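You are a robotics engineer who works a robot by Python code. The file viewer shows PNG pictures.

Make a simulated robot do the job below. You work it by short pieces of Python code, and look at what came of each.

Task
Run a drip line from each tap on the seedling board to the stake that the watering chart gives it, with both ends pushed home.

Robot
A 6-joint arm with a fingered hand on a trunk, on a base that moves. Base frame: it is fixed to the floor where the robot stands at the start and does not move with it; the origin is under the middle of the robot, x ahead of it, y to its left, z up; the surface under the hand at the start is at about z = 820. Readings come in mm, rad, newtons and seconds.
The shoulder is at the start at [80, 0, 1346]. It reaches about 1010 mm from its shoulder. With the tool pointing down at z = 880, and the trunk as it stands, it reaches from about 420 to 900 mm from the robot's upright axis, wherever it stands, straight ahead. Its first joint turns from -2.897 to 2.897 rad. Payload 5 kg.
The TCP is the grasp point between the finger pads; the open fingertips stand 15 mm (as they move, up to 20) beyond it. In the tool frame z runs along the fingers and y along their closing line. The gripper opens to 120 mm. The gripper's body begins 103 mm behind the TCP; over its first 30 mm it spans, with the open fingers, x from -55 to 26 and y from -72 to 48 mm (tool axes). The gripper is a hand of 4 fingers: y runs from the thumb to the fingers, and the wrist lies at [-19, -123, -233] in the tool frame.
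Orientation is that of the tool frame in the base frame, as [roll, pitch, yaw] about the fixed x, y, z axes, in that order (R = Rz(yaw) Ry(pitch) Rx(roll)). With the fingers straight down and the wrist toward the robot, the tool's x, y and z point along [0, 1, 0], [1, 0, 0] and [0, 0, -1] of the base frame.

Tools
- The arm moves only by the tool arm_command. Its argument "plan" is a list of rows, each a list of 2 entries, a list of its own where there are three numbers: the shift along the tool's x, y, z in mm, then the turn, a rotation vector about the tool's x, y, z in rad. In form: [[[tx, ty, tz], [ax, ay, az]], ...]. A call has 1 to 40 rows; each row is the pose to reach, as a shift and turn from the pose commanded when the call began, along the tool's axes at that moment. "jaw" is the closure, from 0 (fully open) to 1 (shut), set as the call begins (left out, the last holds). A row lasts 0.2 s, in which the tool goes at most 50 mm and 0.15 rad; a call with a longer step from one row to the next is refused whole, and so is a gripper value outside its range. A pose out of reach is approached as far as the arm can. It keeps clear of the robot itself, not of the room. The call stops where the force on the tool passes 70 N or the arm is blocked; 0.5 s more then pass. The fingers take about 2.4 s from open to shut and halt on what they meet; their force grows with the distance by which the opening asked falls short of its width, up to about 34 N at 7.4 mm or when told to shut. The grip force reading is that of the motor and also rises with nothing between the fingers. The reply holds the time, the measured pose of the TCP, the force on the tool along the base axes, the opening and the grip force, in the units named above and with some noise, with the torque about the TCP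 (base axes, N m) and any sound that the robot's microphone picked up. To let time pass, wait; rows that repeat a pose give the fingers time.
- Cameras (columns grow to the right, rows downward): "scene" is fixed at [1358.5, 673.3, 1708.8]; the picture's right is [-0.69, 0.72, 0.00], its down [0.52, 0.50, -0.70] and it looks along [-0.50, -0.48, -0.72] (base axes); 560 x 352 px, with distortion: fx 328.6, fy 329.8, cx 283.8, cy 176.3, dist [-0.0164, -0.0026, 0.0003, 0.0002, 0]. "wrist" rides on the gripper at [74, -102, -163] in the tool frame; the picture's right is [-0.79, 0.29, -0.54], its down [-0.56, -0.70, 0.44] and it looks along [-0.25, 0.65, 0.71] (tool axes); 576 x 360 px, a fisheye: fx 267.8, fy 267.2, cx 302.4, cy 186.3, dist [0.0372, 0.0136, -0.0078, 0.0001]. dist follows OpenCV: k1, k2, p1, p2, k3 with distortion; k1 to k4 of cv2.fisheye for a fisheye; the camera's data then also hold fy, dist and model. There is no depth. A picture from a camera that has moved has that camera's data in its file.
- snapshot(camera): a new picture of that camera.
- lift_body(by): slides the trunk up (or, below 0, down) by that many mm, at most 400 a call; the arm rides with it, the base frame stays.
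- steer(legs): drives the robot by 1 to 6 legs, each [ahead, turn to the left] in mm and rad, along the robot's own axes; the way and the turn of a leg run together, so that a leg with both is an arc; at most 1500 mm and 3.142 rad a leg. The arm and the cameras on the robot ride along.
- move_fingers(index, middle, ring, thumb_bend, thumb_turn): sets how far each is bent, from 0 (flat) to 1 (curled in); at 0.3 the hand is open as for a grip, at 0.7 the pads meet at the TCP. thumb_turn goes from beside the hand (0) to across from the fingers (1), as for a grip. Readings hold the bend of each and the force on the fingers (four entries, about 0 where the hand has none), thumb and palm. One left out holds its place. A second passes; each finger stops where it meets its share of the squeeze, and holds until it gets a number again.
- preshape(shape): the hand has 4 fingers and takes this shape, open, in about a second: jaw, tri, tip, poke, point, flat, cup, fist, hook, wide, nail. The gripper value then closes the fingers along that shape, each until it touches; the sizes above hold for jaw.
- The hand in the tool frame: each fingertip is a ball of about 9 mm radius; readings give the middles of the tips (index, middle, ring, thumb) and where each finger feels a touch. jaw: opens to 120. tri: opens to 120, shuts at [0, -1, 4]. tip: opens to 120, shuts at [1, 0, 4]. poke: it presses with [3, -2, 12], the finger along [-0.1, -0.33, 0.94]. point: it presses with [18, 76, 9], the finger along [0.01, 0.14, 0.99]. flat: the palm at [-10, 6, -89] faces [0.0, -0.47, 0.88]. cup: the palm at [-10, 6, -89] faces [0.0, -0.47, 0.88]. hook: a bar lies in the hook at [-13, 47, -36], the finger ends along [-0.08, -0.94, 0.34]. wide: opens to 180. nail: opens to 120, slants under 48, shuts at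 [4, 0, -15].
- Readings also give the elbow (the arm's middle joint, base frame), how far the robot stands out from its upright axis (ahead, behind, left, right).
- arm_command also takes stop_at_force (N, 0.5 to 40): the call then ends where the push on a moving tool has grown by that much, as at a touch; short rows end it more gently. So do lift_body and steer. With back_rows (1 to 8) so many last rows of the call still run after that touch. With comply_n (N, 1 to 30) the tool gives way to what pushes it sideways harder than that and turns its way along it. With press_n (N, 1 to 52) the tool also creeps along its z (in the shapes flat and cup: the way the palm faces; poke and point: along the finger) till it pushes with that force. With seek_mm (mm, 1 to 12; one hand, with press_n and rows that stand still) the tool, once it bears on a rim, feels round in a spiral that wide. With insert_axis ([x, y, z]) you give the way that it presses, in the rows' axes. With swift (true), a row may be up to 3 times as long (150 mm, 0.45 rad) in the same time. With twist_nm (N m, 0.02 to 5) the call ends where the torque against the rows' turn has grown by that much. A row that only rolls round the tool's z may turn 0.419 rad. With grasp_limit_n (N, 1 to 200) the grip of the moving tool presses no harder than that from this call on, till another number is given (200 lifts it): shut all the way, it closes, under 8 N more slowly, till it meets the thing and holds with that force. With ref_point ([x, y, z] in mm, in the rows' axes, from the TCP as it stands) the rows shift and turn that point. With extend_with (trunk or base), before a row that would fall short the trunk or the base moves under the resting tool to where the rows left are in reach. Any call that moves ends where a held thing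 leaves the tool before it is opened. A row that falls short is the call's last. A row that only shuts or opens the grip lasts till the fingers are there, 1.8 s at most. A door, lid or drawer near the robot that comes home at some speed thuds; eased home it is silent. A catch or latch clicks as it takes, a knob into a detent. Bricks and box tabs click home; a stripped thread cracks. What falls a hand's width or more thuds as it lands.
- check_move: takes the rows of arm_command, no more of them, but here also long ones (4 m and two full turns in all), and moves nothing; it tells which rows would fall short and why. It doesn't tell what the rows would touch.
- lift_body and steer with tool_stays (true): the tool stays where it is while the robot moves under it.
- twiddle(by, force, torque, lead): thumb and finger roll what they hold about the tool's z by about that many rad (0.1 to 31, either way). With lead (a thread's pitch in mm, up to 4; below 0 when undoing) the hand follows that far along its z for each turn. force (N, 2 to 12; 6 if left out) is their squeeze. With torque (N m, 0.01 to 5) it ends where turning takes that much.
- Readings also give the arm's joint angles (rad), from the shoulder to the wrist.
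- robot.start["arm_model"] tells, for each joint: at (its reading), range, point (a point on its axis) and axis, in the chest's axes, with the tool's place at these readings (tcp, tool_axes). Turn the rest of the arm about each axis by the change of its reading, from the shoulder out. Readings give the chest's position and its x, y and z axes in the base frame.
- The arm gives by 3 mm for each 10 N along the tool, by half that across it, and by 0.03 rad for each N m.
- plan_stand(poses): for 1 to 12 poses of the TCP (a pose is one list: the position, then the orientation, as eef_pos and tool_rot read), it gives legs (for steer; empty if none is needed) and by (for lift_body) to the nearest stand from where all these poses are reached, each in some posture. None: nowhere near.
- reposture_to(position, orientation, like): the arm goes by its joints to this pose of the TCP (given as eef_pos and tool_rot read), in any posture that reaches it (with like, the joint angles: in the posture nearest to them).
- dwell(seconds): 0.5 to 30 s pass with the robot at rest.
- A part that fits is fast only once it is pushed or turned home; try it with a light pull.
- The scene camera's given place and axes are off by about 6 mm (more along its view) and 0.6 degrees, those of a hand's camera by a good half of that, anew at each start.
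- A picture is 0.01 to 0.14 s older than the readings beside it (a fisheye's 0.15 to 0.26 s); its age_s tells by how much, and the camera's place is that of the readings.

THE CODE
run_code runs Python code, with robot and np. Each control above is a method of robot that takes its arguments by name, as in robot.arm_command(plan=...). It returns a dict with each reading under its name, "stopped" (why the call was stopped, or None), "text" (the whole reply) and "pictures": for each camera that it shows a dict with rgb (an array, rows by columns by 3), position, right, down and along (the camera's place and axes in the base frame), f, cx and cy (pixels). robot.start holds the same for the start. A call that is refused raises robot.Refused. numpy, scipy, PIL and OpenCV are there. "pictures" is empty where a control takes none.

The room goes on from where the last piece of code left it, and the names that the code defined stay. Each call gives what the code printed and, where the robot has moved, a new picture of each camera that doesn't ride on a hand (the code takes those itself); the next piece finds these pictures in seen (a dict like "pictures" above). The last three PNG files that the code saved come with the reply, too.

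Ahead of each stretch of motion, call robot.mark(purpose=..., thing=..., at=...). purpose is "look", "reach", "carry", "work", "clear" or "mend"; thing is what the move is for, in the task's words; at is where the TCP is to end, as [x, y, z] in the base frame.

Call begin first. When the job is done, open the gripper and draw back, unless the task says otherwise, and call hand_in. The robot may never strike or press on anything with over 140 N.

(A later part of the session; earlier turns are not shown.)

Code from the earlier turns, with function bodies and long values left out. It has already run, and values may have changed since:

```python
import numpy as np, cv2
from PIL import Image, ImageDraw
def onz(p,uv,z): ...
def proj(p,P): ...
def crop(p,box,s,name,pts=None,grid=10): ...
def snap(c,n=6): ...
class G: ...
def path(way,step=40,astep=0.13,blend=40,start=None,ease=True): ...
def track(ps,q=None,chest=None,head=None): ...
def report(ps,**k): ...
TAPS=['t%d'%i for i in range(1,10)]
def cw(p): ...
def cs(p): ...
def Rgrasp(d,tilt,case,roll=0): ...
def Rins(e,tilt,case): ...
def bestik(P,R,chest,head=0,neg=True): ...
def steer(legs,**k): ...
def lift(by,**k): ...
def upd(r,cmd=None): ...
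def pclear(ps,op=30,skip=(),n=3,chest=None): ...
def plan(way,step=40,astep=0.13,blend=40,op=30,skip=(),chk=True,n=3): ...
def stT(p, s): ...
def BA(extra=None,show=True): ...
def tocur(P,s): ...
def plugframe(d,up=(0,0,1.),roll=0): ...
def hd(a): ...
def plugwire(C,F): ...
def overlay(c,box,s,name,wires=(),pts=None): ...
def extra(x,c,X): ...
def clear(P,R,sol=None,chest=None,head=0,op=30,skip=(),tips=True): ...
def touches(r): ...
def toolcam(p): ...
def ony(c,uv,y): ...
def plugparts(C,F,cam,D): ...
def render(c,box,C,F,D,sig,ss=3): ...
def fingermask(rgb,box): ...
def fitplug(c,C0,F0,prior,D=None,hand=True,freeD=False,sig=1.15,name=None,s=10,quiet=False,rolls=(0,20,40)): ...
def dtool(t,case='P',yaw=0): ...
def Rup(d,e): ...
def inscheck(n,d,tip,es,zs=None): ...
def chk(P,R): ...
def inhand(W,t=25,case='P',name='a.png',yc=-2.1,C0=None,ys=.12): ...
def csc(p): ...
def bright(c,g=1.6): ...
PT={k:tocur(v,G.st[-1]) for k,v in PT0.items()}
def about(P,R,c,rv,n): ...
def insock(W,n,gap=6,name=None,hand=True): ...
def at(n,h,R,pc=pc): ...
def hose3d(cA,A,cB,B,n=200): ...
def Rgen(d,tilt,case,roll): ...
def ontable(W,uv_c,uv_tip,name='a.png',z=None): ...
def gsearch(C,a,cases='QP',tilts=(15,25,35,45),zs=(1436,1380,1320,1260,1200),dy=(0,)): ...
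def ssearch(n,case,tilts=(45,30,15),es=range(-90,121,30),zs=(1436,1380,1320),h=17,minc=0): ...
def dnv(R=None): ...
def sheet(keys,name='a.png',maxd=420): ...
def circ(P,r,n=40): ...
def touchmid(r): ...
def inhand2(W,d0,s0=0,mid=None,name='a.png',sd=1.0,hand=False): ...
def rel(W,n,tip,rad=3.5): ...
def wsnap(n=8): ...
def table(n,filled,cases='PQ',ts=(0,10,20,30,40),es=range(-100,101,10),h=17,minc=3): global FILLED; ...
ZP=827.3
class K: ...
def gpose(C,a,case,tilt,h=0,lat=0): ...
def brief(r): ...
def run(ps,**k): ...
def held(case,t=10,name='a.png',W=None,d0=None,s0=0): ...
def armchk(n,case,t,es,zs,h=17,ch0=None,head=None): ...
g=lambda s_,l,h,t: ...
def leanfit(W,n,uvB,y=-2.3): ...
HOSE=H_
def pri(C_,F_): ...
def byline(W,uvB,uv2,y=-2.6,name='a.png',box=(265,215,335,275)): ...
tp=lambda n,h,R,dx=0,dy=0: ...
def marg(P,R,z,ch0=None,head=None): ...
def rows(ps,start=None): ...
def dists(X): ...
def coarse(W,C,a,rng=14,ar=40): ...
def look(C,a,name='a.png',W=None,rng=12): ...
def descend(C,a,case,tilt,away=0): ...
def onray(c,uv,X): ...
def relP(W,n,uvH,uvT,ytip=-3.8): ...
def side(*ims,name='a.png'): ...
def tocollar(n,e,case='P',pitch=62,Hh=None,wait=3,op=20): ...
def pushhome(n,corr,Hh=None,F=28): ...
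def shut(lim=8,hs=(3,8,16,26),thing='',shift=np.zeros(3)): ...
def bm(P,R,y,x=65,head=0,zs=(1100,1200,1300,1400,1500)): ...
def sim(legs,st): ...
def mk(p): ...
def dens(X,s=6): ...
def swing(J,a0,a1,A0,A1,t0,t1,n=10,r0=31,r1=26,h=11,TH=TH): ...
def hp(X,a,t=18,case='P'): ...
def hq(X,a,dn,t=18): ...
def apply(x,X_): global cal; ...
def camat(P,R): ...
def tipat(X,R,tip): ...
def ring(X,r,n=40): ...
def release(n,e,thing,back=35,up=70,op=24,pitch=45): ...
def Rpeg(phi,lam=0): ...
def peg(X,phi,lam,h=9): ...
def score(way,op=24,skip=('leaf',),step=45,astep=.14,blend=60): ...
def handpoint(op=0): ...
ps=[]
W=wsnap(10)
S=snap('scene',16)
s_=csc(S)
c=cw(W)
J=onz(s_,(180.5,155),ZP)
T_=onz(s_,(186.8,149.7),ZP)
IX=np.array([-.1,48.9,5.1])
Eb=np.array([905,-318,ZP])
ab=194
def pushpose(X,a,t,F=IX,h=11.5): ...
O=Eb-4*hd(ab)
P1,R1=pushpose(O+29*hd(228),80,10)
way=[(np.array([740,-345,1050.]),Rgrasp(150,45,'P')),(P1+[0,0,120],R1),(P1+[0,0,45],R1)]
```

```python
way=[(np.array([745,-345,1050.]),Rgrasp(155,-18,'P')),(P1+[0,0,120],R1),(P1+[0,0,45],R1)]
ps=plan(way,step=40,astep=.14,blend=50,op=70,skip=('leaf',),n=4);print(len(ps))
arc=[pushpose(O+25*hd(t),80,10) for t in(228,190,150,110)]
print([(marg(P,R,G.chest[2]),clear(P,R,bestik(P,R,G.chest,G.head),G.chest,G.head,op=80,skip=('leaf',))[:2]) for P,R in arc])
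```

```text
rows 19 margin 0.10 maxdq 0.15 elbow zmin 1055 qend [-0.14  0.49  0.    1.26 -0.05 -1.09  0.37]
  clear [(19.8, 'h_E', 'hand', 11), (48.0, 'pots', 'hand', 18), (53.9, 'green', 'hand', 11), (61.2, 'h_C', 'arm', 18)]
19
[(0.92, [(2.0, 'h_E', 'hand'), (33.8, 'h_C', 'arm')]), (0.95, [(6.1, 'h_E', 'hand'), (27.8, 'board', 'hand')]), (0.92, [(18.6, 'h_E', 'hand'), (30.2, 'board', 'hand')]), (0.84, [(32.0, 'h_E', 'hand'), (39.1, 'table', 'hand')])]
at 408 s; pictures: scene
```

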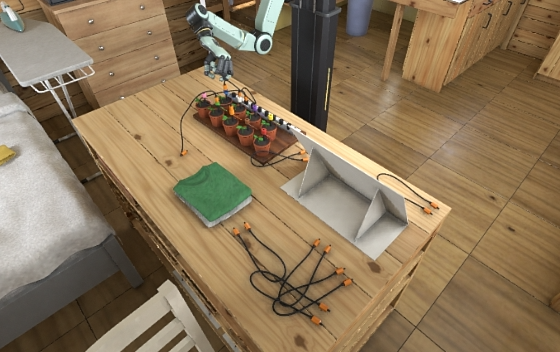

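```python
robot.mark(purpose='reach',thing="drip line's free plug (for tap 9)",at=P1.round().tolist())
r=run(ps[:5]);r=run(ps[5:],jaw=1-80/120);print(r['fingertips'])
W=wsnap(8);crop(bright(W,1.1),(200,130,400,330),5,'w.png')
C,a=look(Eb,194,W=W)
```

```text
t 409.9 P [726.4, -350.5, 1043.1] F [-0.2, 0.4, 1.0] w 24.7 ff 0.1 0.0 [] 
t 413.1 P [841.9, -330.7, 877.3] F [-0.5, 1.0, -0.6] w 79.7 ff 0.0 0.1 [] 
[[0.6, 48.9, 5.2], [-11.0, -5.7, -55.8], [-33.4, -8.0, -66.1], [0.4, -49.5, 3.4]]
cost 0.079 [ 900.78 -317.61  827.29] heading -168.8 slope 0.00
at 413 s; pictures: scene, w.png, a.png
```

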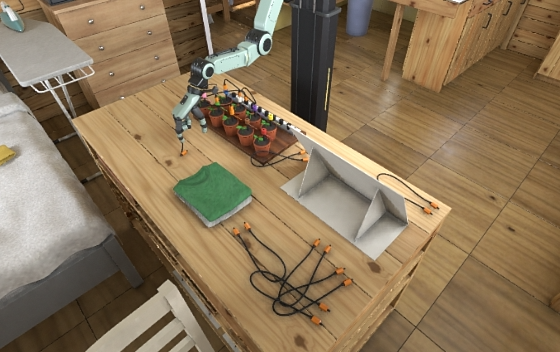

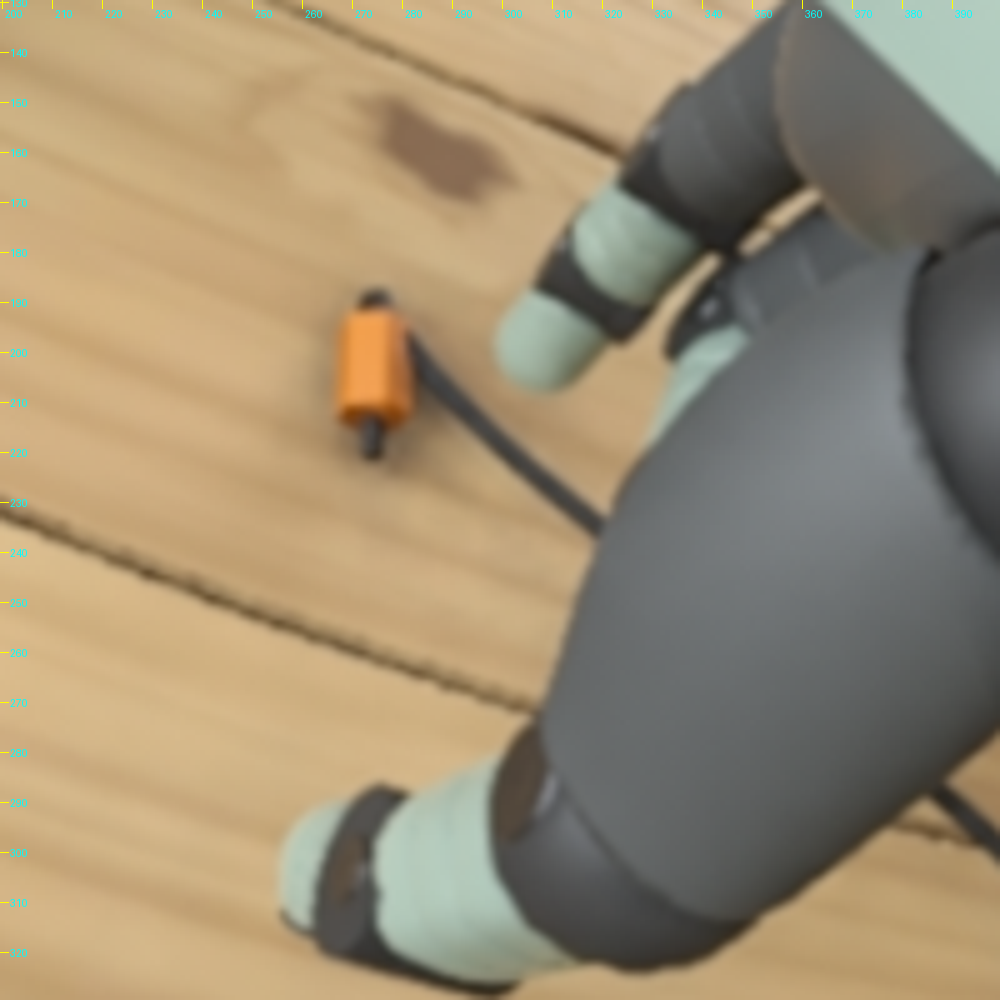

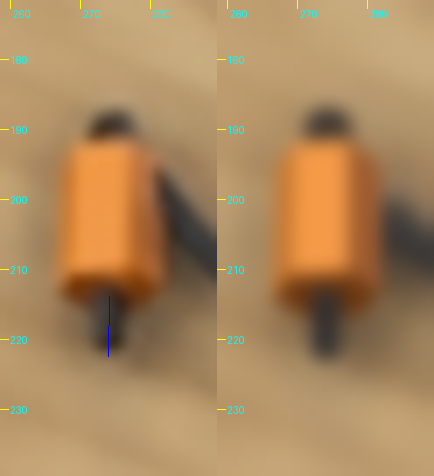

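```python
O=C-4*hd(a)
arc=[pushpose(O+rr*hd(t),80,10,h=11) for t,rr in((225,28),(212,25.5),(198,24.5),(184,24),(170,23.5),(156,23),(142,22),(128,21),(114,20),(102,19))]
P1,R1=arc[0];ps=[(P1+[0,0,z],R1) for z in(22,8)]+arc;report(ps)
robot.mark(purpose='work',thing="drip line's free plug (turn it for the pinch)",at=ps[-1][0].round().tolist())
r=run(ps,stop_at_force=5)
W=wsnap(8);crop(bright(W,1.1),(240,140,380,270),7,'w.png');print(G.P+G.R@IX)
```

```text
rows 12 margin 0.98 maxdq 0.06 elbow zmin 1081 qend [-0.21  0.54  0.    1.04 -0.11 -0.92  0.47]
t 415.7 P [837.5, -329.3, 834.8] F [-1.0, 0.0, 0.0] w 80.1 ff 0.4 0.4 [] stopped in row 4: the force on the tool changed by as much as was aske
[ 887.37 -336.78  829.46]
at 416 s; pictures: scene, w.png
```

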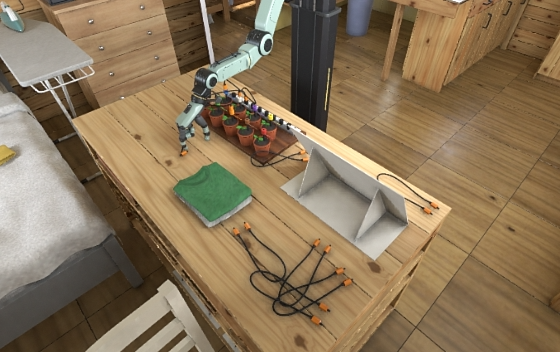

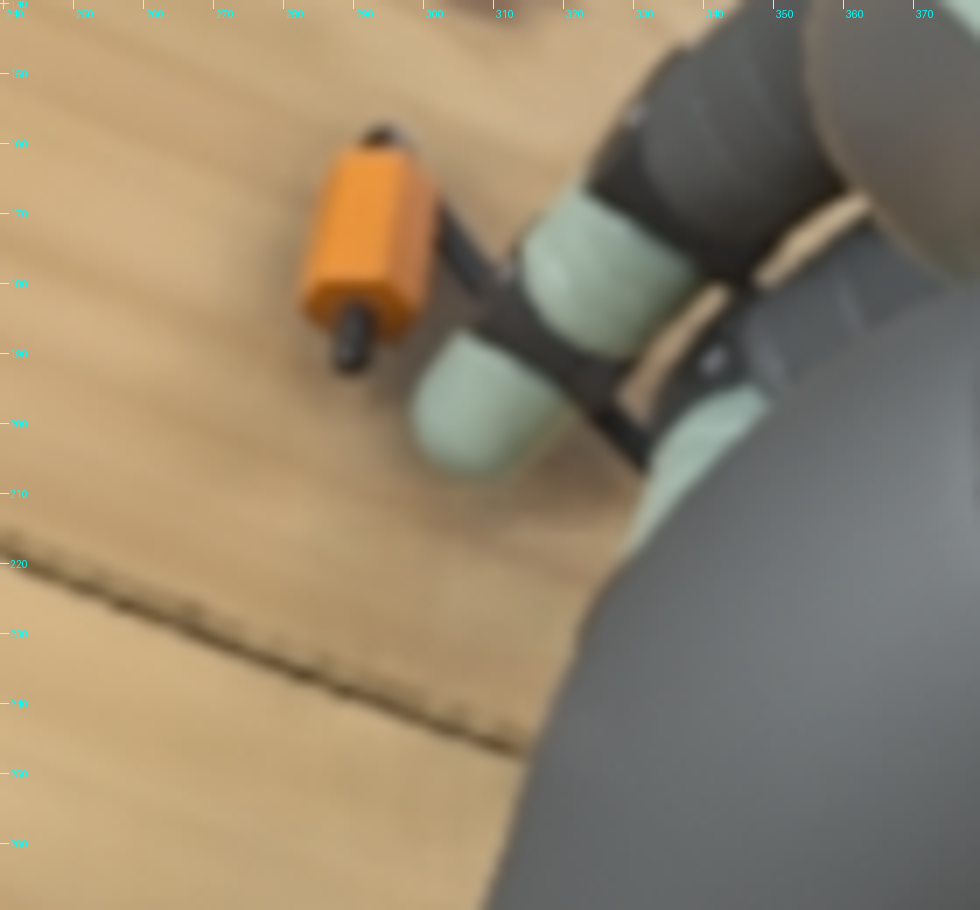

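```python
C,a=ontable(W,(292,173),(289.5,192),None);O=C-4*hd(a)
arc=[pushpose(O+rr*hd(t),80,10,h=13) for t,rr in((212,25),(198,24.5),(184,24),(170,23.5),(156,23),(142,22),(128,21),(114,20),(102,19))]
report(arc);r=run(arc,stop_at_force=6)
W=wsnap(8);crop(bright(W,1.1),(240,140,380,270),7,'w.png');print(G.P+G.R@IX)
crop(snap('scene',10),(165,130,215,170),16,'s.png')
```

```text
cost 0.048 [ 907.29 -317.78  827.3 ] heading -177.4 slope -0.03
rows 9 margin 0.97 maxdq 0.03 elbow zmin 1086 qend [-0.21  0.56  0.    1.01 -0.11 -0.91  0.46]
t 418.2 P [857.6, -291.1, 838.8] F [-0.7, 0.6, -0.2] w 80.0 ff 0.1 0.0 [] 
[ 907.94 -299.04  833.53]
at 418 s; pictures: scene, w.png, s.png
```

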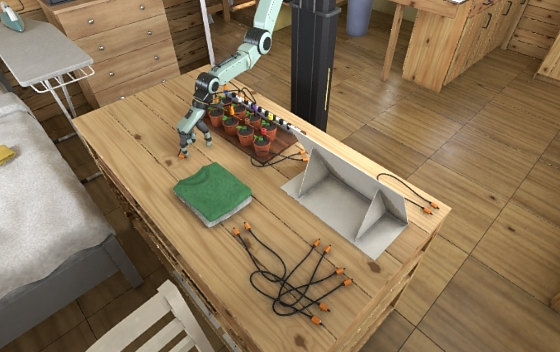

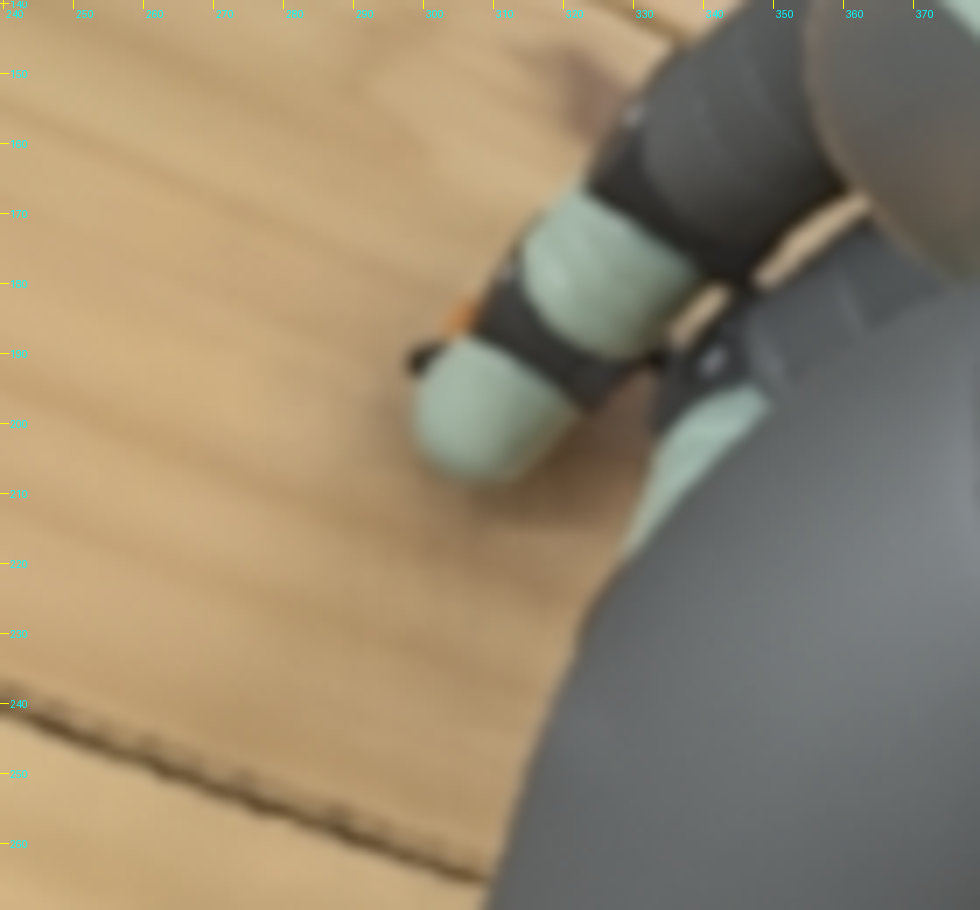

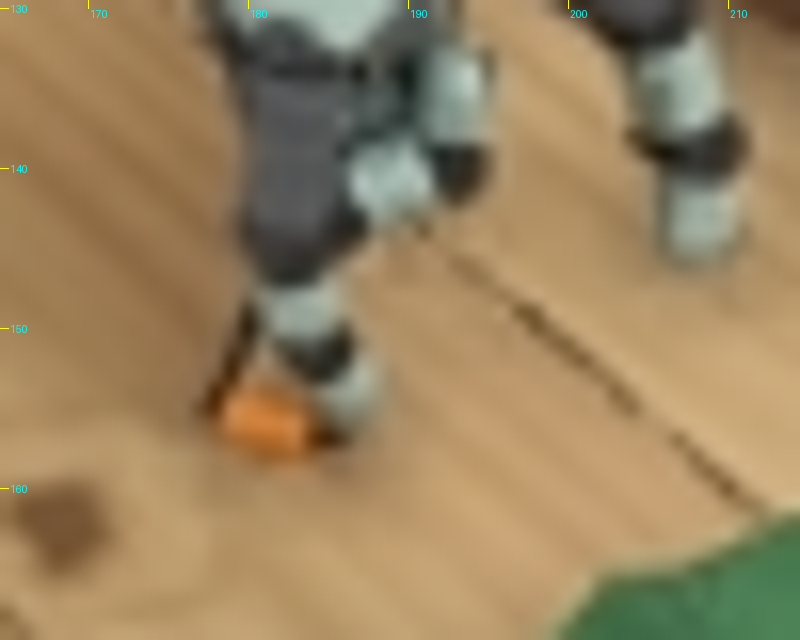

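```python
c=cw(W);T_=onz(c,(298,191),ZP);J=onz(c,(335,191),ZP);print(T_,J,onz(csc(S),(186.3,156.8),ZP),onz(csc(S),(177.7,154.7),ZP))
a=np.degrees(np.arctan2(*(T_-J)[1::-1]));C=T_-20.5*hd(a);print(C,a)
for a_ in(100,90,80): print(a_,[marg(*gpose(C+[5,0,0],a_,'P',18),z) for z in(1380,1400,1426)])
```

```text
[ 915.74 -289.16  827.3 ] [ 931.62 -326.06  827.3 ] [ 916.03 -285.79  827.3 ] [ 932.79 -321.99  827.3 ]
[ 923.85 -307.99  827.3 ] 113.28666396880148
100 [-9, -9, -9]
90 [0.21, -9, -9]
80 [0.4, 0.23, -9]
at 418 s; pictures: none, as the robot has not moved
```

```python
for X,a_ in(((930,-308),70),((919,-315),48),((905,-322),30),((892,-326),15)):
  for z in(1380,1400,1426):
    P,R=gpose(np.array(X,float),a_,'P',20,-1);ch=np.r_[G.chest[:2],z];s=bestik(P,R,ch,G.head)
    print(X,a_,z,None if s is None else (marg(P,R,z),clear(P,R,s,ch,G.head,op=26,skip=('leaf','table'))[:3]))
```

```text
(930, -308) 70 1380 (0.48, [(6.9, 'h_E', 'arm'), (34.2, 'h_C', 'arm'), (34.5, 'green', 'arm')])
(930, -308) 70 1400 (0.34, [(13.7, 'h_E', 'arm'), (42.7, 'green', 'arm'), (50.7, 'h_C', 'arm')])
(930, -308) 70 1426 None
(919, -315) 48 1380 (0.57, [(7.0, 'h_E', 'hand'), (31.4, 'h_C', 'arm'), (36.1, 'green', 'arm')])
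(919, -315) 48 1400 (0.46, [(7.0, 'h_E', 'hand'), (42.5, 'green', 'arm'), (44.4, 'h_C', 'arm')])
(919, -315) 48 1426 (0.25, [(7.0, 'h_E', 'hand'), (52.5, 'h_D', 'arm'), (53.6, 'green', 'arm')])
(905, -322) 30 1380 (0.51, [(-7.4, 'h_E', 'hand'), (32.6, 'h_D', 'arm'), (32.8, 'orange', 'arm')])
(905, -322) 30 1400 (0.39, [(-7.4, 'h_E', 'hand'), (36.4, 'orange', 'arm'), (37.1, 'h_D', 'arm')])
(905, -322) 30 1426 (0.03, [(-7.4, 'h_E', 'hand'), (45.8, 'orange', 'arm'), (46.6, 'h_D', 'arm')])
(892, -326) 15 1380 (0.33, [(-1.5, 'h_E', 'hand'), (38.4, 'orange', 'arm'), (39.0, 'h_D', 'arm')])
(892, -326) 15 1400 (0.04, [(-1.5, 'h_E', 'hand'), (49.2, 'orange', 'arm'), (51.7, 'h_D', 'arm')])
(892, -326) 15 1426 None
at 418 s; pictures: none, as the robot has not moved
```

```python
O=C-4*hd(a)
arc=[pushpose(O+rr*hd(t),80,10,h=13) for t,rr in((132,22),(118,22),(104,22),(92,22),(82,22))]
report(arc);r=run(arc,stop_at_force=6)
S=snap('scene',10);crop(S,(165,130,215,170),16,'s.png')
W=wsnap(6);crop(bright(W,1.1),(240,140,380,270),7,'w.png');print(G.P+G.R@IX)
```

```text
rows 5 margin 0.83 maxdq 0.03 elbow zmin 1107 qend [-0.22  0.64  0.    0.86 -0.12 -0.85  0.48]
t 419.6 P [879.4, -283.0, 837.3] F [-0.1, 0.5, 0.2] w 80.1 ff 0.1 0.0 [] 
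[ 929.62 -289.79  833.48]
at 420 s; pictures: scene, s.png, w.png
```

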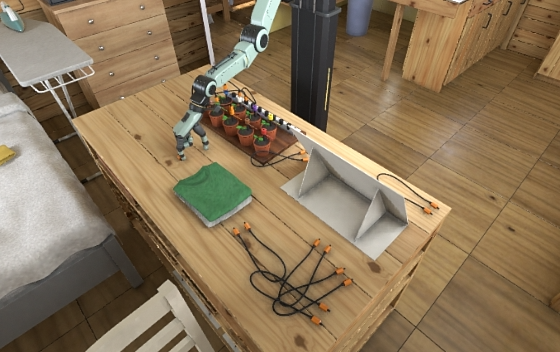

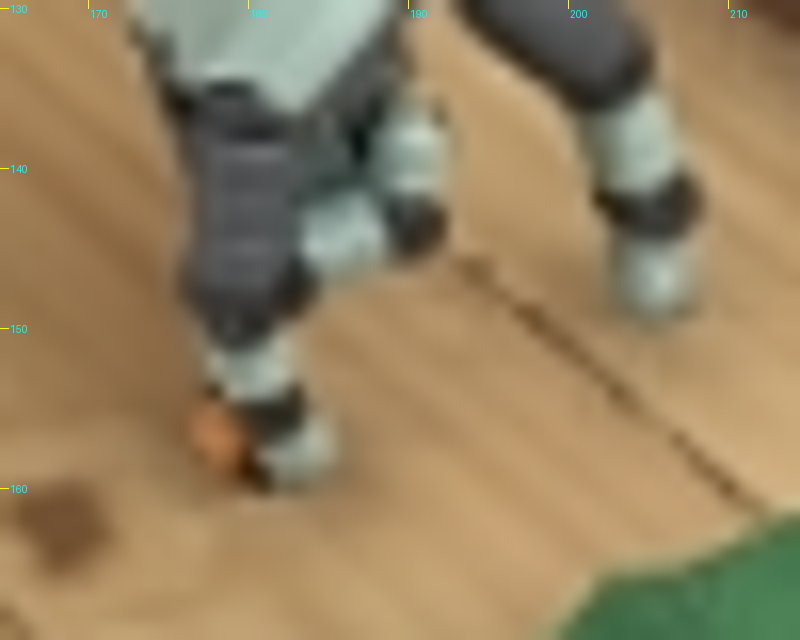

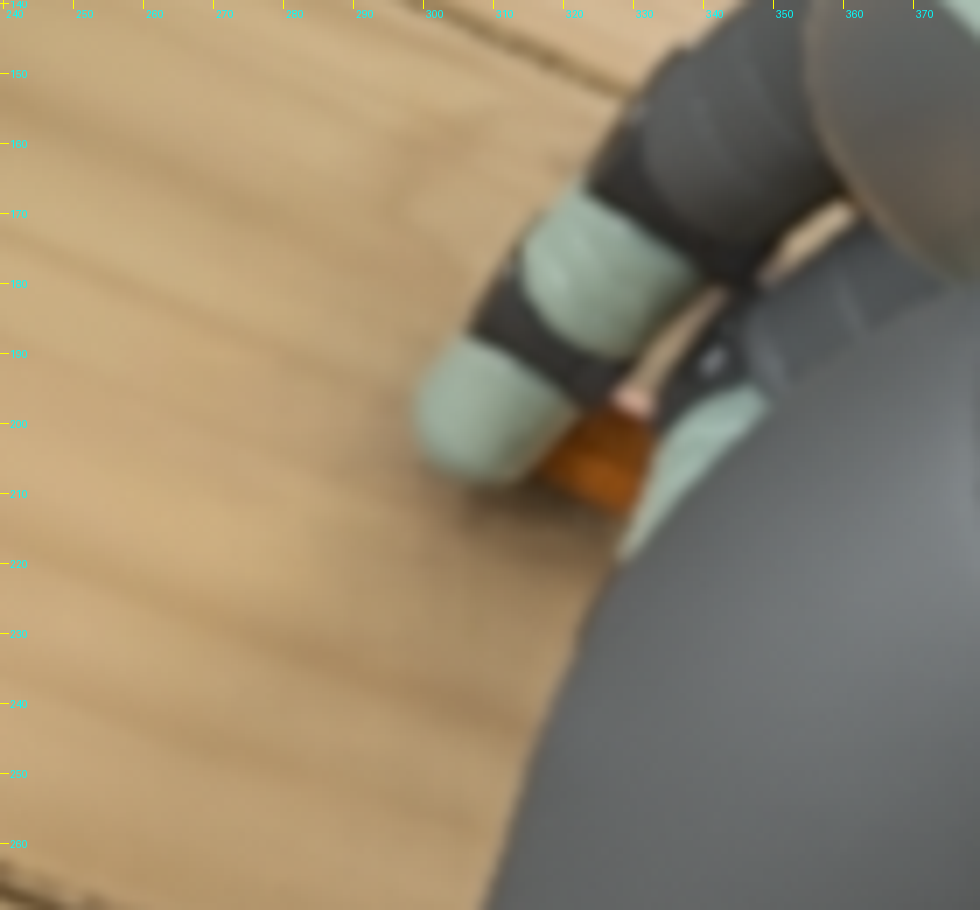

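```python
C=np.array([934,-312,ZP]);a=66;tl=20
Ph,Rh=gpose(C,a,'P',tl,28+34,lat=15)
ps=plan([(G.cP+[-3,2,35],G.cR),(Ph,Rh)],step=25,blend=15,op=50,skip=('leaf',))
robot.mark(purpose='reach',thing="drip line's free plug (for tap 9)",at=gpose(C,a,'P',tl)[0].round().tolist())
r=run(ps[:1]);r=run(ps[1:]+[ps[-1]]*2,jaw=1-26/120)
r=lift(-34)
C,a=look(C,a)
crop(bright(K.W,1.1),(200,170,400,350),5,'w.png')
```

```text
rows 5 margin 0.81 maxdq 0.11 elbow zmin 1120 qend [-0.17  0.69  0.    0.85 -0.13 -0.83  0.74]
  clear [(51.0, 'h_E', 'arm', 0), (52.2, 'table', 'hand', 0), (62.9, 'h_C', 'arm', 0)]
t 420.3 P [880.0, -282.1, 849.1] F [0.2, 0.6, 0.8] w 80.1 ff 0.0 0.0 [] 
t 421.9 P [922.6, -305.3, 876.0] F [-0.1, -0.3, -0.7] w 28.7 ff 0.1 0.1 ['mean force: [0.36, -0.04, 0.0]'] 
t 422.9 P [922.3, -306.7, 842.4] F [0.4, 0.4, 0.3] w 26.5 ff 0.0 0.0 [] 
[67.7, -438.8, 1391.6]
cost 0.059 [ 933.36 -309.74  827.31] heading 76.1 slope -0.01
at 423 s; pictures: scene, a.png, w.png
```

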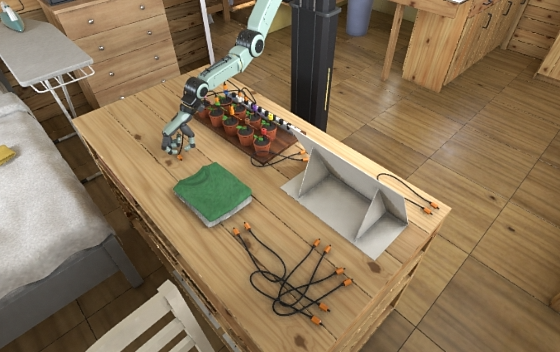

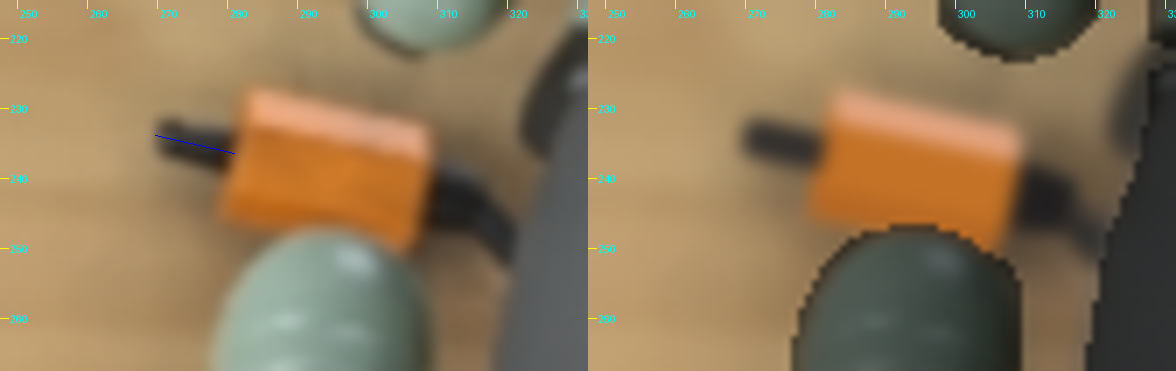

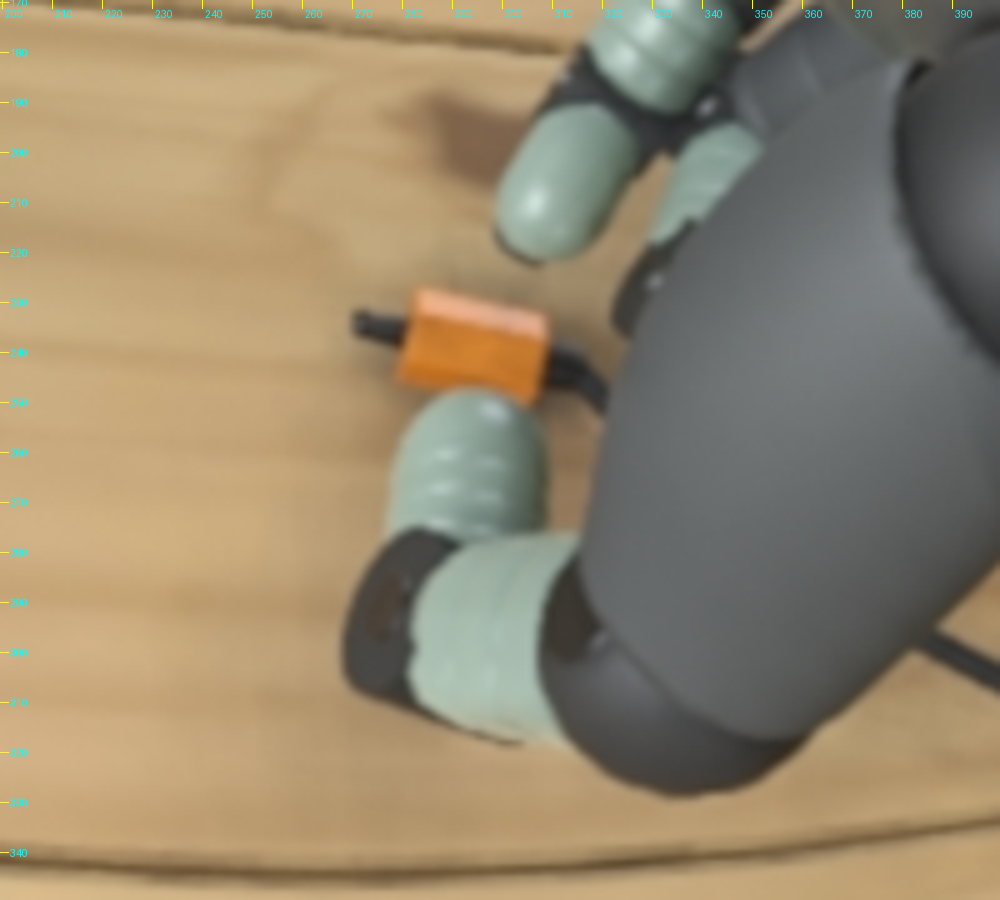

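```python
a=73.5;print(marg(*gpose(C,a,'P',tl,-4),G.chest[2]))
dz=descend(C,a,'P',tl)
W=wsnap(6);crop(bright(W,1.2),(250,190,340,280),9,'w.png')
```

```text
0.29
t 425.5 P [934.5, -309.2, 814.5] F [-0.1, -0.1, 0.6] w 26.5 ff 0.0 0.6 ['touch: [-, -, -, [-3.3, -24.4, -7.0]]'] stopped in row 8: the force on the tool changed by as much as was aske
touch [None, None, None, array([ 909.5, -307.6,  820. ])] dz -0.6
at 426 s; pictures: scene, w.png
```

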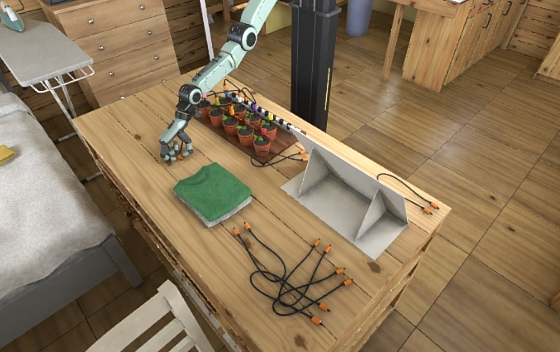

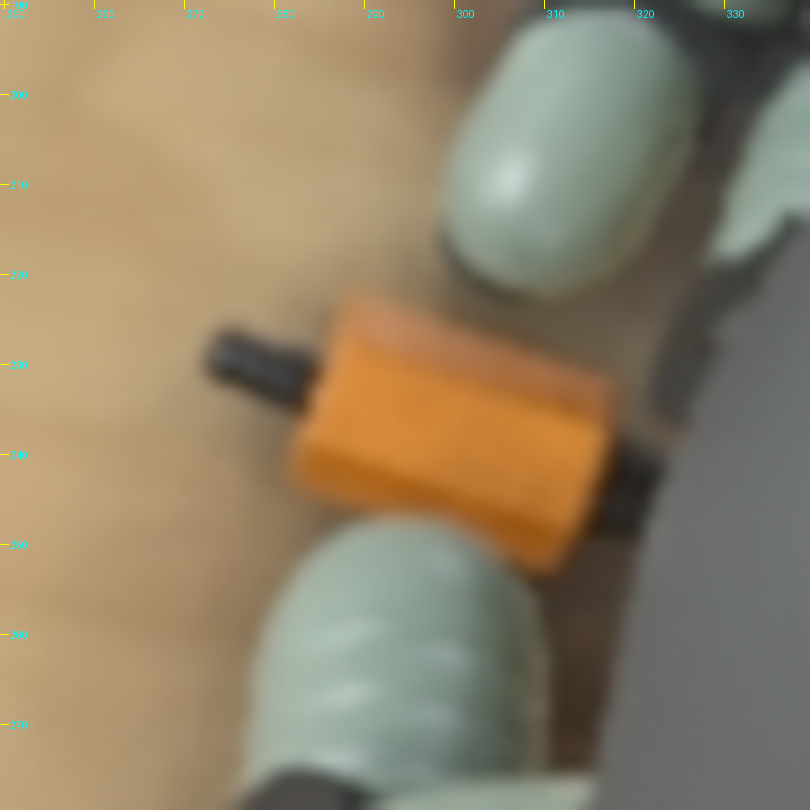

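```python
r=shut(8,(3,8,16,30),"drip line's free plug (for tap 9)")
W=wsnap(6);crop(bright(W,1.2),(250,190,340,280),9,'w.png');print(r['touch'])
held('P',20,W=W)
tip=np.array([22,-2.5,-2.5]);e=17;Rf=Rins(e,19,'P');H9=PT['t9']
way=[hq((900,-380,930),85,5,20),hq((830,-540,1000),110,25,20),hq((690,-630,1030),150,55,20)]
way2=[hq((570,-560,1020),185,82,20),tipat(H9+[0,-8,75],Rf,tip),tipat(H9+[0,0,40],Rf,tip),tipat(H9+[0,0,17],Rf,tip)]
ps=path(way+way2,22,.1,60);o=track(ps);print([round(float(s[1]),2) for s in o]);pclear(ps,10,('leaf','h_E'),4);
```

```text
t 426.4 P [934.8, -309.2, 814.9] F [-0.3, 0.2, 3.5] w 26.6 ff 0.1 3.4 ['mean force: [0.0, 0.17, 2.89]', 'touch: [-, -, -, [-1.7, -18.3, -6.4]]'] 
t 428.3 P [934.6, -309.2, 814.2] F [-0.5, 0.2, 3.5] w 10.2 ff 4.5 5.4 ['mean force: [0.02, 0.21, 2.16]', 'touch: [[4.6, 6.8, -12.5], -, -, [2.4, -9.9, -11.4]]'] 
t 429.5 P [935.7, -309.5, 841.3] F [-0.6, -0.4, 0.5] w 8.2 ff 3.1 2.9 ['touch: [[1.8, 4.0, -9.1], -, -, [4.0, -8.9, -9.9]]'] 
[[1.8, 4.0, -9.1], None, None, [4.0, -8.9, -9.9]]
cost 0.173 C [ 2.2  -2.89 -8.1 ] d [0.9  0.07 0.42] tilt 25.1 yaw 3.8 tip [20.72 -1.55  0.59] pinch along 1.1 off [ 1.16 -0.63 -2.37]
[0.73, 0.84, 0.92, 0.98, 0.92, 0.86, 0.81, 0.76, 0.72, 0.68, 0.64, 0.6, 0.56, 0.53, 0.5, 0.48, 0.46, 0.44, 0.42, 0.4, 0.38, 0.36, 0.35, 0.34, 0.33, 0.32, 0.31, 0.3, 0.28, 0.26, 0.24, 0.23, 0.22, 0.22, 0.23, 0.24, 0.25, 0.27, 0.25, 0.22]
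  clear [(13.7, 't8', 'hand', 39), (17.6, 'h_C', 'hand', 39), (29.8, 't9', 'hand', 39), (43.4, 'labels', 'hand', 39)]
at 430 s; pictures: scene, w.png, a.png
```

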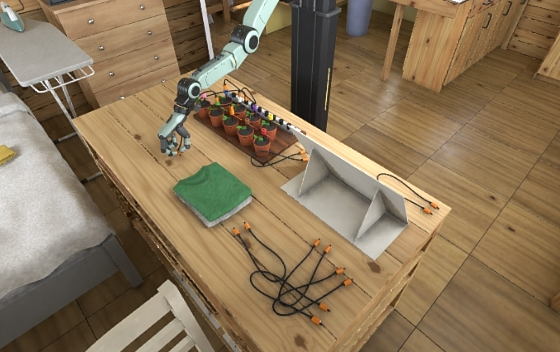

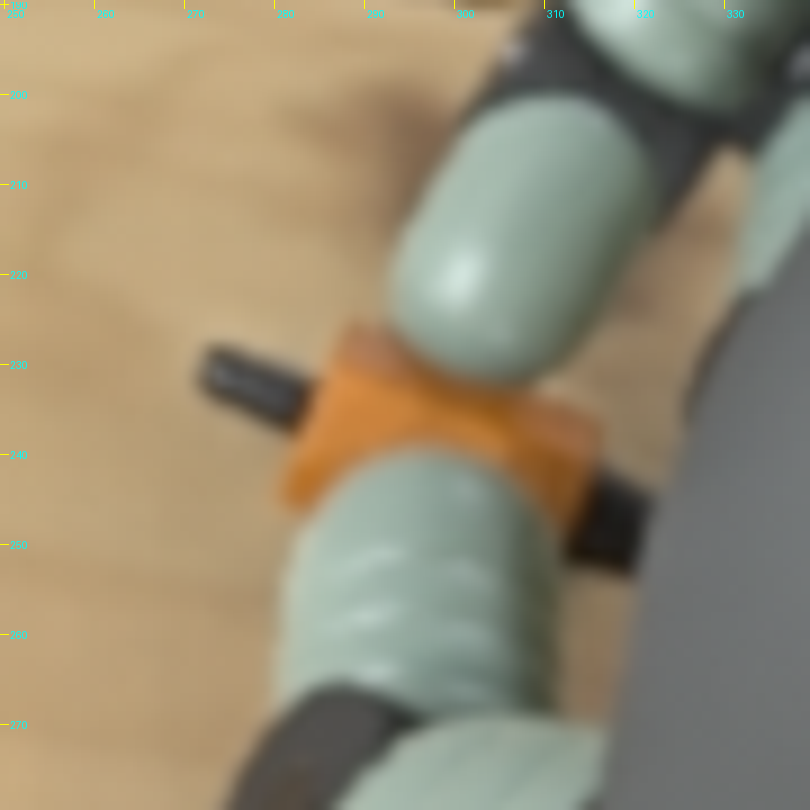

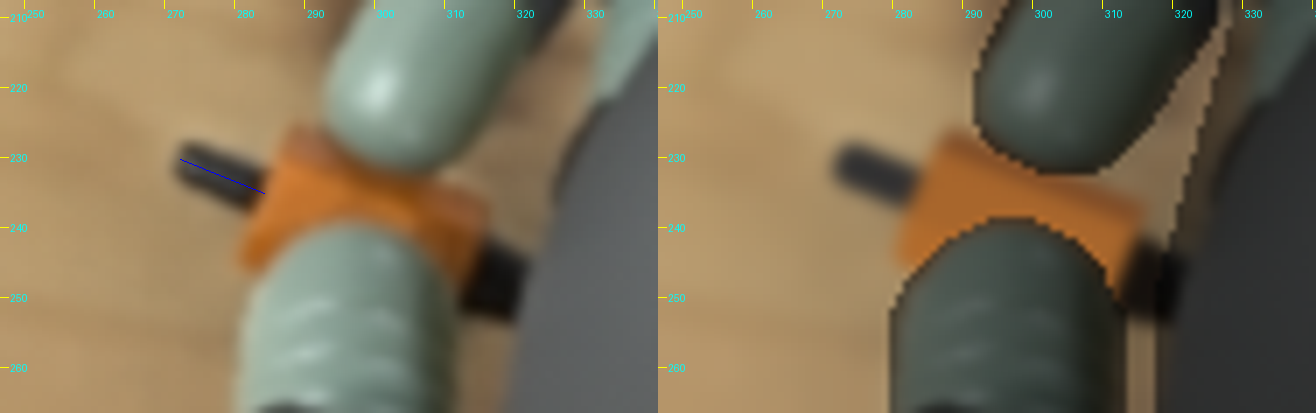

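```python
way=[hq((915,-400,925),82,5,20),hq((850,-620,985),105,25,20),hq((670,-690,1020),150,58,20)]
ps=plan(way,step=25,astep=.1,blend=80,op=10,skip=('leaf','h_E'))
robot.mark(purpose='carry',thing="drip line's free plug (for tap 9)",at=tipat(H9+[0,0,17],Rf,tip)[0].round().tolist())
r=run(ps)
W=wsnap(8);S=snap('scene',10)
Image.fromarray(np.clip(bright(W,1.2)['rgb'],0,255).astype(np.uint8)).resize((1152,720),Image.LANCZOS).save('w.png');crop(bright(S,1.3),(140,40,260,140),9,'s.png')
```

```text
rows 25 margin 0.34 maxdq 0.11 elbow zmin 1024 qend [ 0.67  0.36  0.    1.9   0.74 -1.67 -1.65]
  clear [(48.8, 'table', 'hand', 0), (56.6, 'h_C', 'arm', 0), (67.5, 'green', 'arm', 0)]
t 435.0 P [679.6, -695.1, 1010.8] F [0.1, -0.1, -0.4] w 5.2 ff 6.5 6.2 ['touch: [[2.0, 4.3, -7.3], -, -, [3.2, -9.0, -9.8]]']
at 435 s; pictures: scene, w.png, s.png
```

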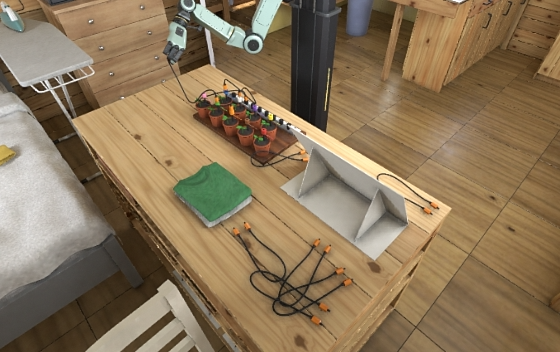

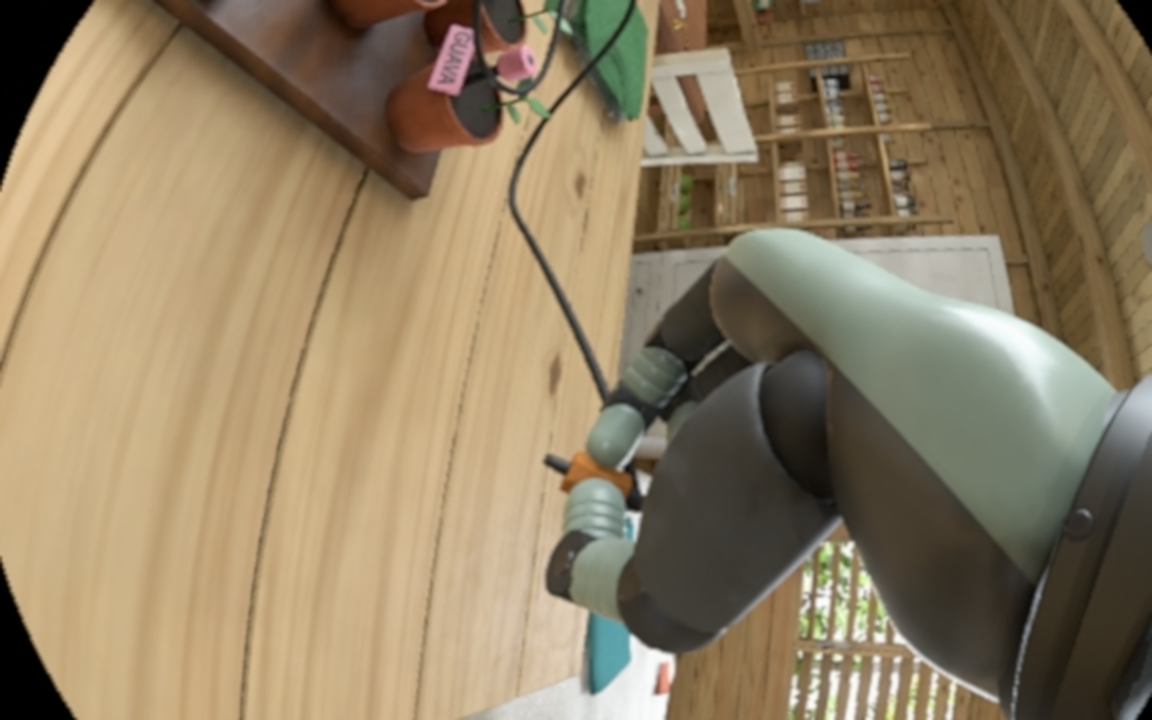

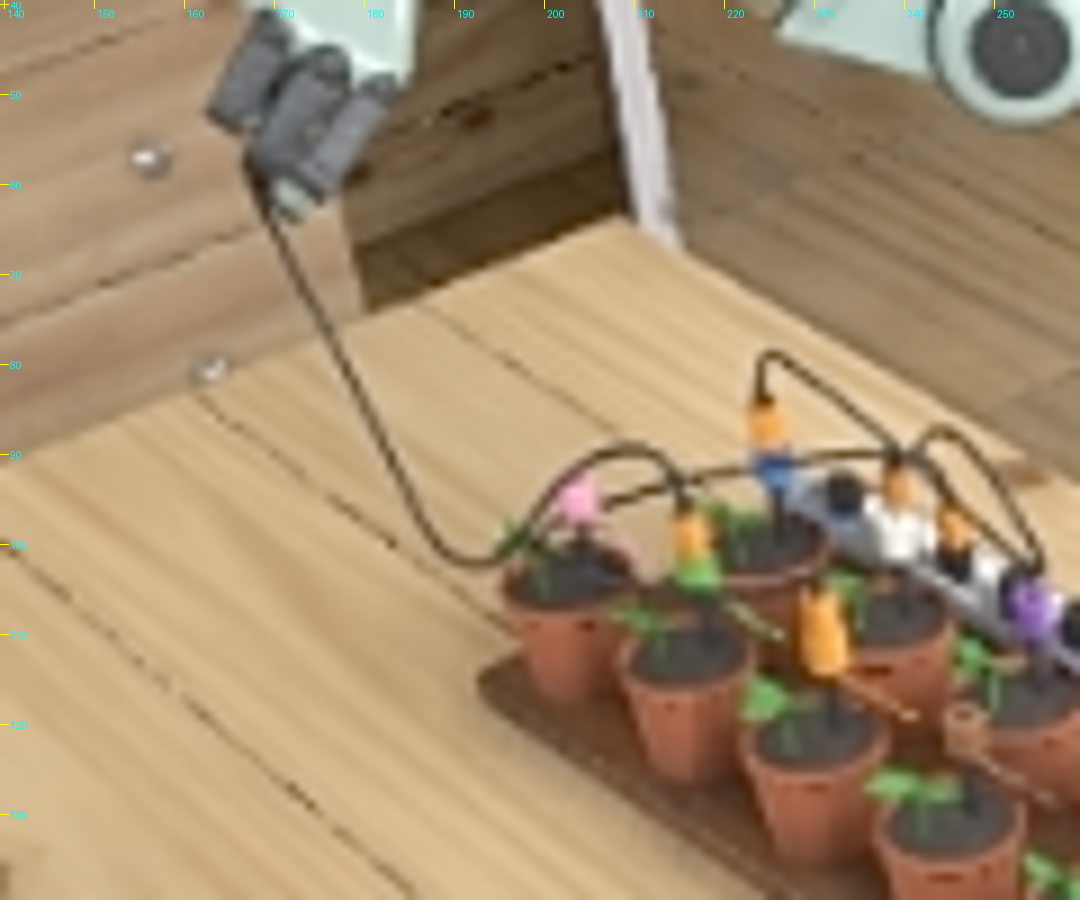

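```python
tip=ony(toolcam(W),(272.5,229),-2.4);print(tip)
way2=[hq((565,-590,1010),185,82,20),tipat(H9+[0,-12,75],Rf,tip),tipat(H9+[0,0,40],Rf,tip),tipat(H9+[0,0,17],Rf,tip)]
ps=plan(way2,step=20,astep=.1,blend=50,op=10,skip=('leaf','h_E'))
r=run(ps)
W=wsnap(10);K.W=W;crop(bright(W,1.7),(225,185,335,275),9,'w.png')
S=snap('scene',10);crop(bright(S,1.3),(160,50,270,135),10,'s.png')
print(proj(cw(W),PT['t9']),proj(toolcam(W),tip))
```

```text
[21.83 -2.4  -2.48]
rows 19 margin 0.18 maxdq 0.09 elbow zmin 983 qend [ 0.68 -0.24  0.    1.99  1.33 -1.71 -2.78]
  clear [(13.7, 't8', 'hand', 18), (17.6, 'h_C', 'hand', 18), (29.6, 't9', 'hand', 18)]
t 439.2 P [535.3, -441.9, 917.1] F [0.0, -0.2, 0.3] w 4.9 ff 4.8 4.9 ['touch: [[2.9, 3.7, -8.1], -, -, [1.6, -9.1, -8.9]]'] 
[252.58 220.81] [272.5 229. ]
at 439 s; pictures: scene, w.png, s.png
```

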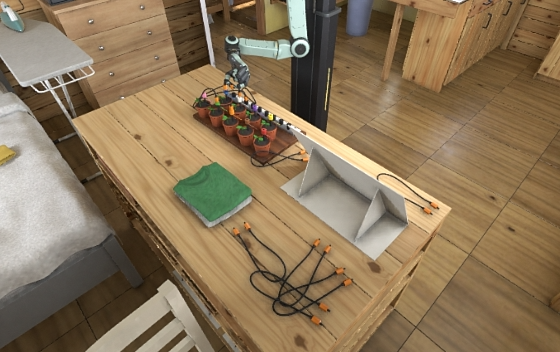

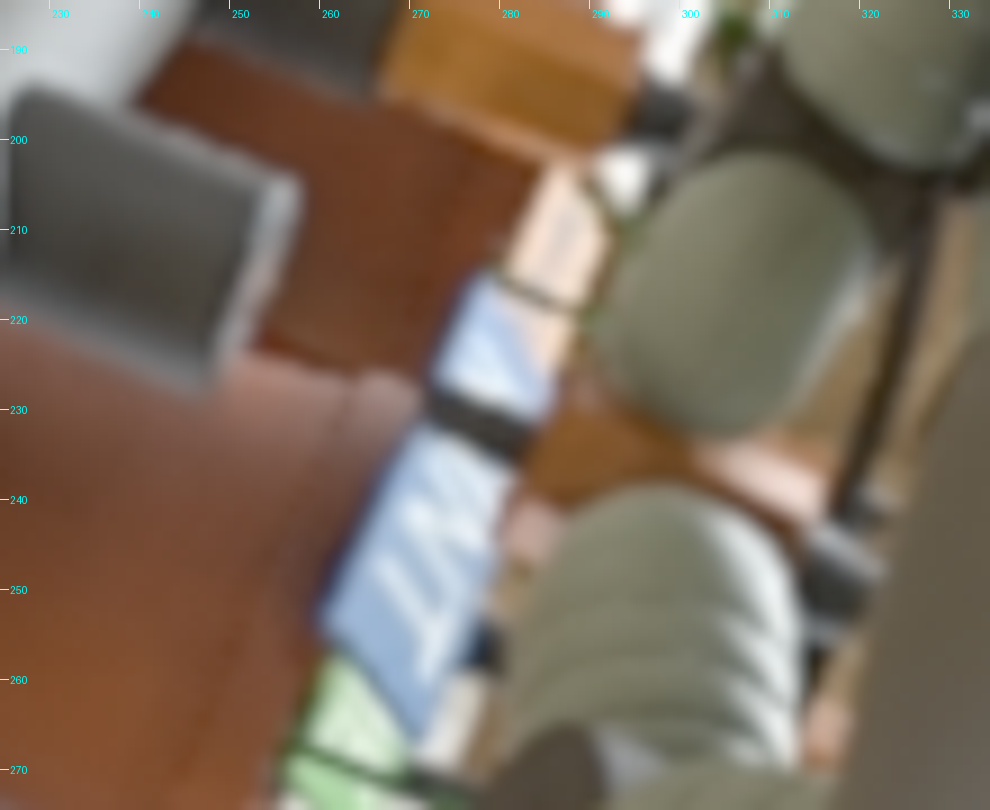

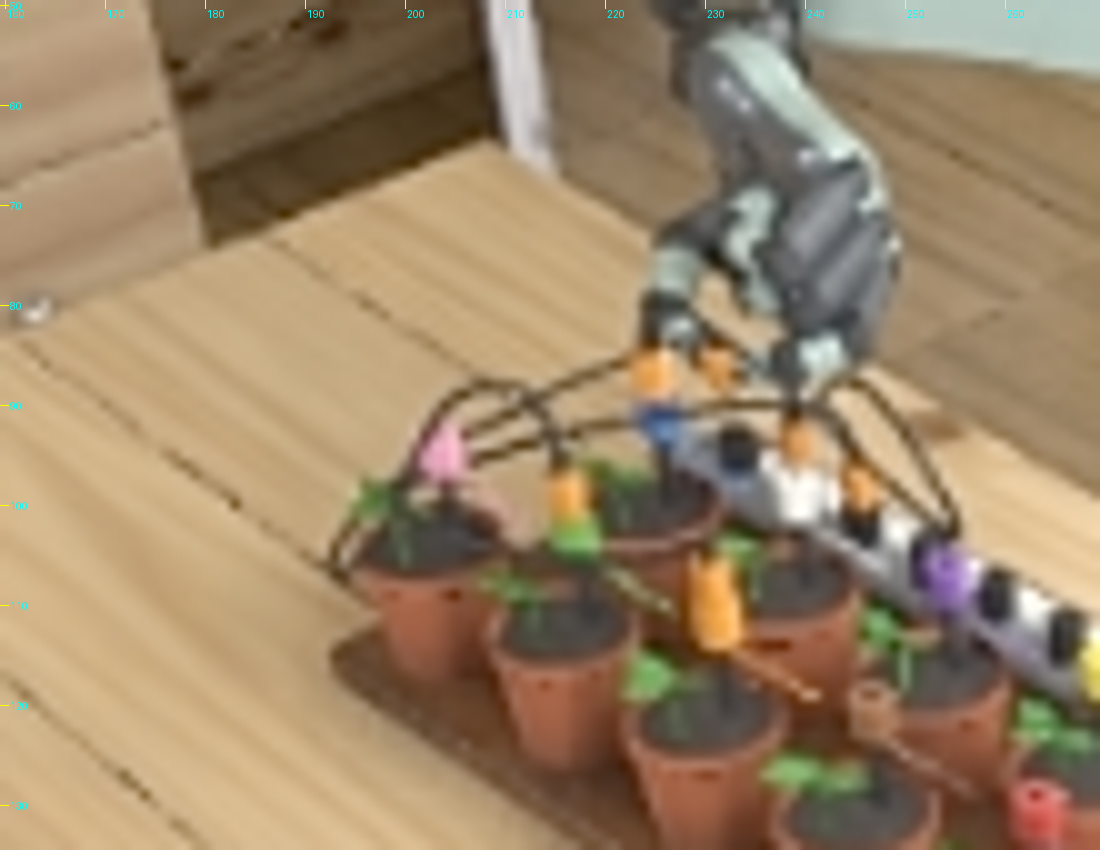

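```python
Hh,T,tip=relP(W,'t9',(252.5,216.3),(271.5,229.3),-2.6)
byline(W,(312,247),(271.5,229.3),y=-2.6,name=None)
def closein(Hh,tip,e,pitch,n,W,h=2.5):
    Rf=Rins(e,pitch,'P');off=G.cP-W['P'];P1=tipat(Hh+[0,0,h+5],Rf,tip)[0]+off;P2=P1-[0,0,5]
    ps=[(P1,Rf),(P2,Rf),(P2,Rf)];assert report(ps);pclear(ps,10,('leaf',n))
    robot.mark(purpose='work',thing="plug into "+('tap '+n[1] if n in TAPS else 'the %s stake'%n),at=(P2-[0,0,12]).round().tolist())
    r=run(ps);W=wsnap(10);K.W=W;crop(bright(W,1.7),(240,195,330,265),11,'w.png');print('pred hole',proj(cw(W),Hh).round(1));return W
W=closein(Hh,tip,17,18,'t9',W)
```

```text
tip tool [22.2 -2.6 -1.7] hole-PT [-2.3  1.9 -1.3] tip-hole [ 3.  -1.7 16.1] view [ 0.66  0.74 -0.12]
C [ 2.  -2.6 -7.3] tilt 15.4 tip [21.7 -2.6 -1.8] len 32.0
rows 3 margin 0.16 maxdq 0.04 elbow zmin 988 qend [ 0.69 -0.25  0.    1.95  1.34 -1.7  -2.84]
  clear [(10.9, 't8', 'hand', 1), (18.0, 'h_C', 'hand', 0), (30.8, 'board', 'hand', 1)]
t 439.9 P [530.5, -441.6, 902.4] F [-0.6, 0.3, 0.0] w 4.9 ff 4.9 4.7 ['touch: [[3.3, 4.3, -7.9], -, -, [2.5, -8.8, -10.2]]'] 
pred hole [269.9 225.9]
at 440 s; pictures: scene, w.png
```

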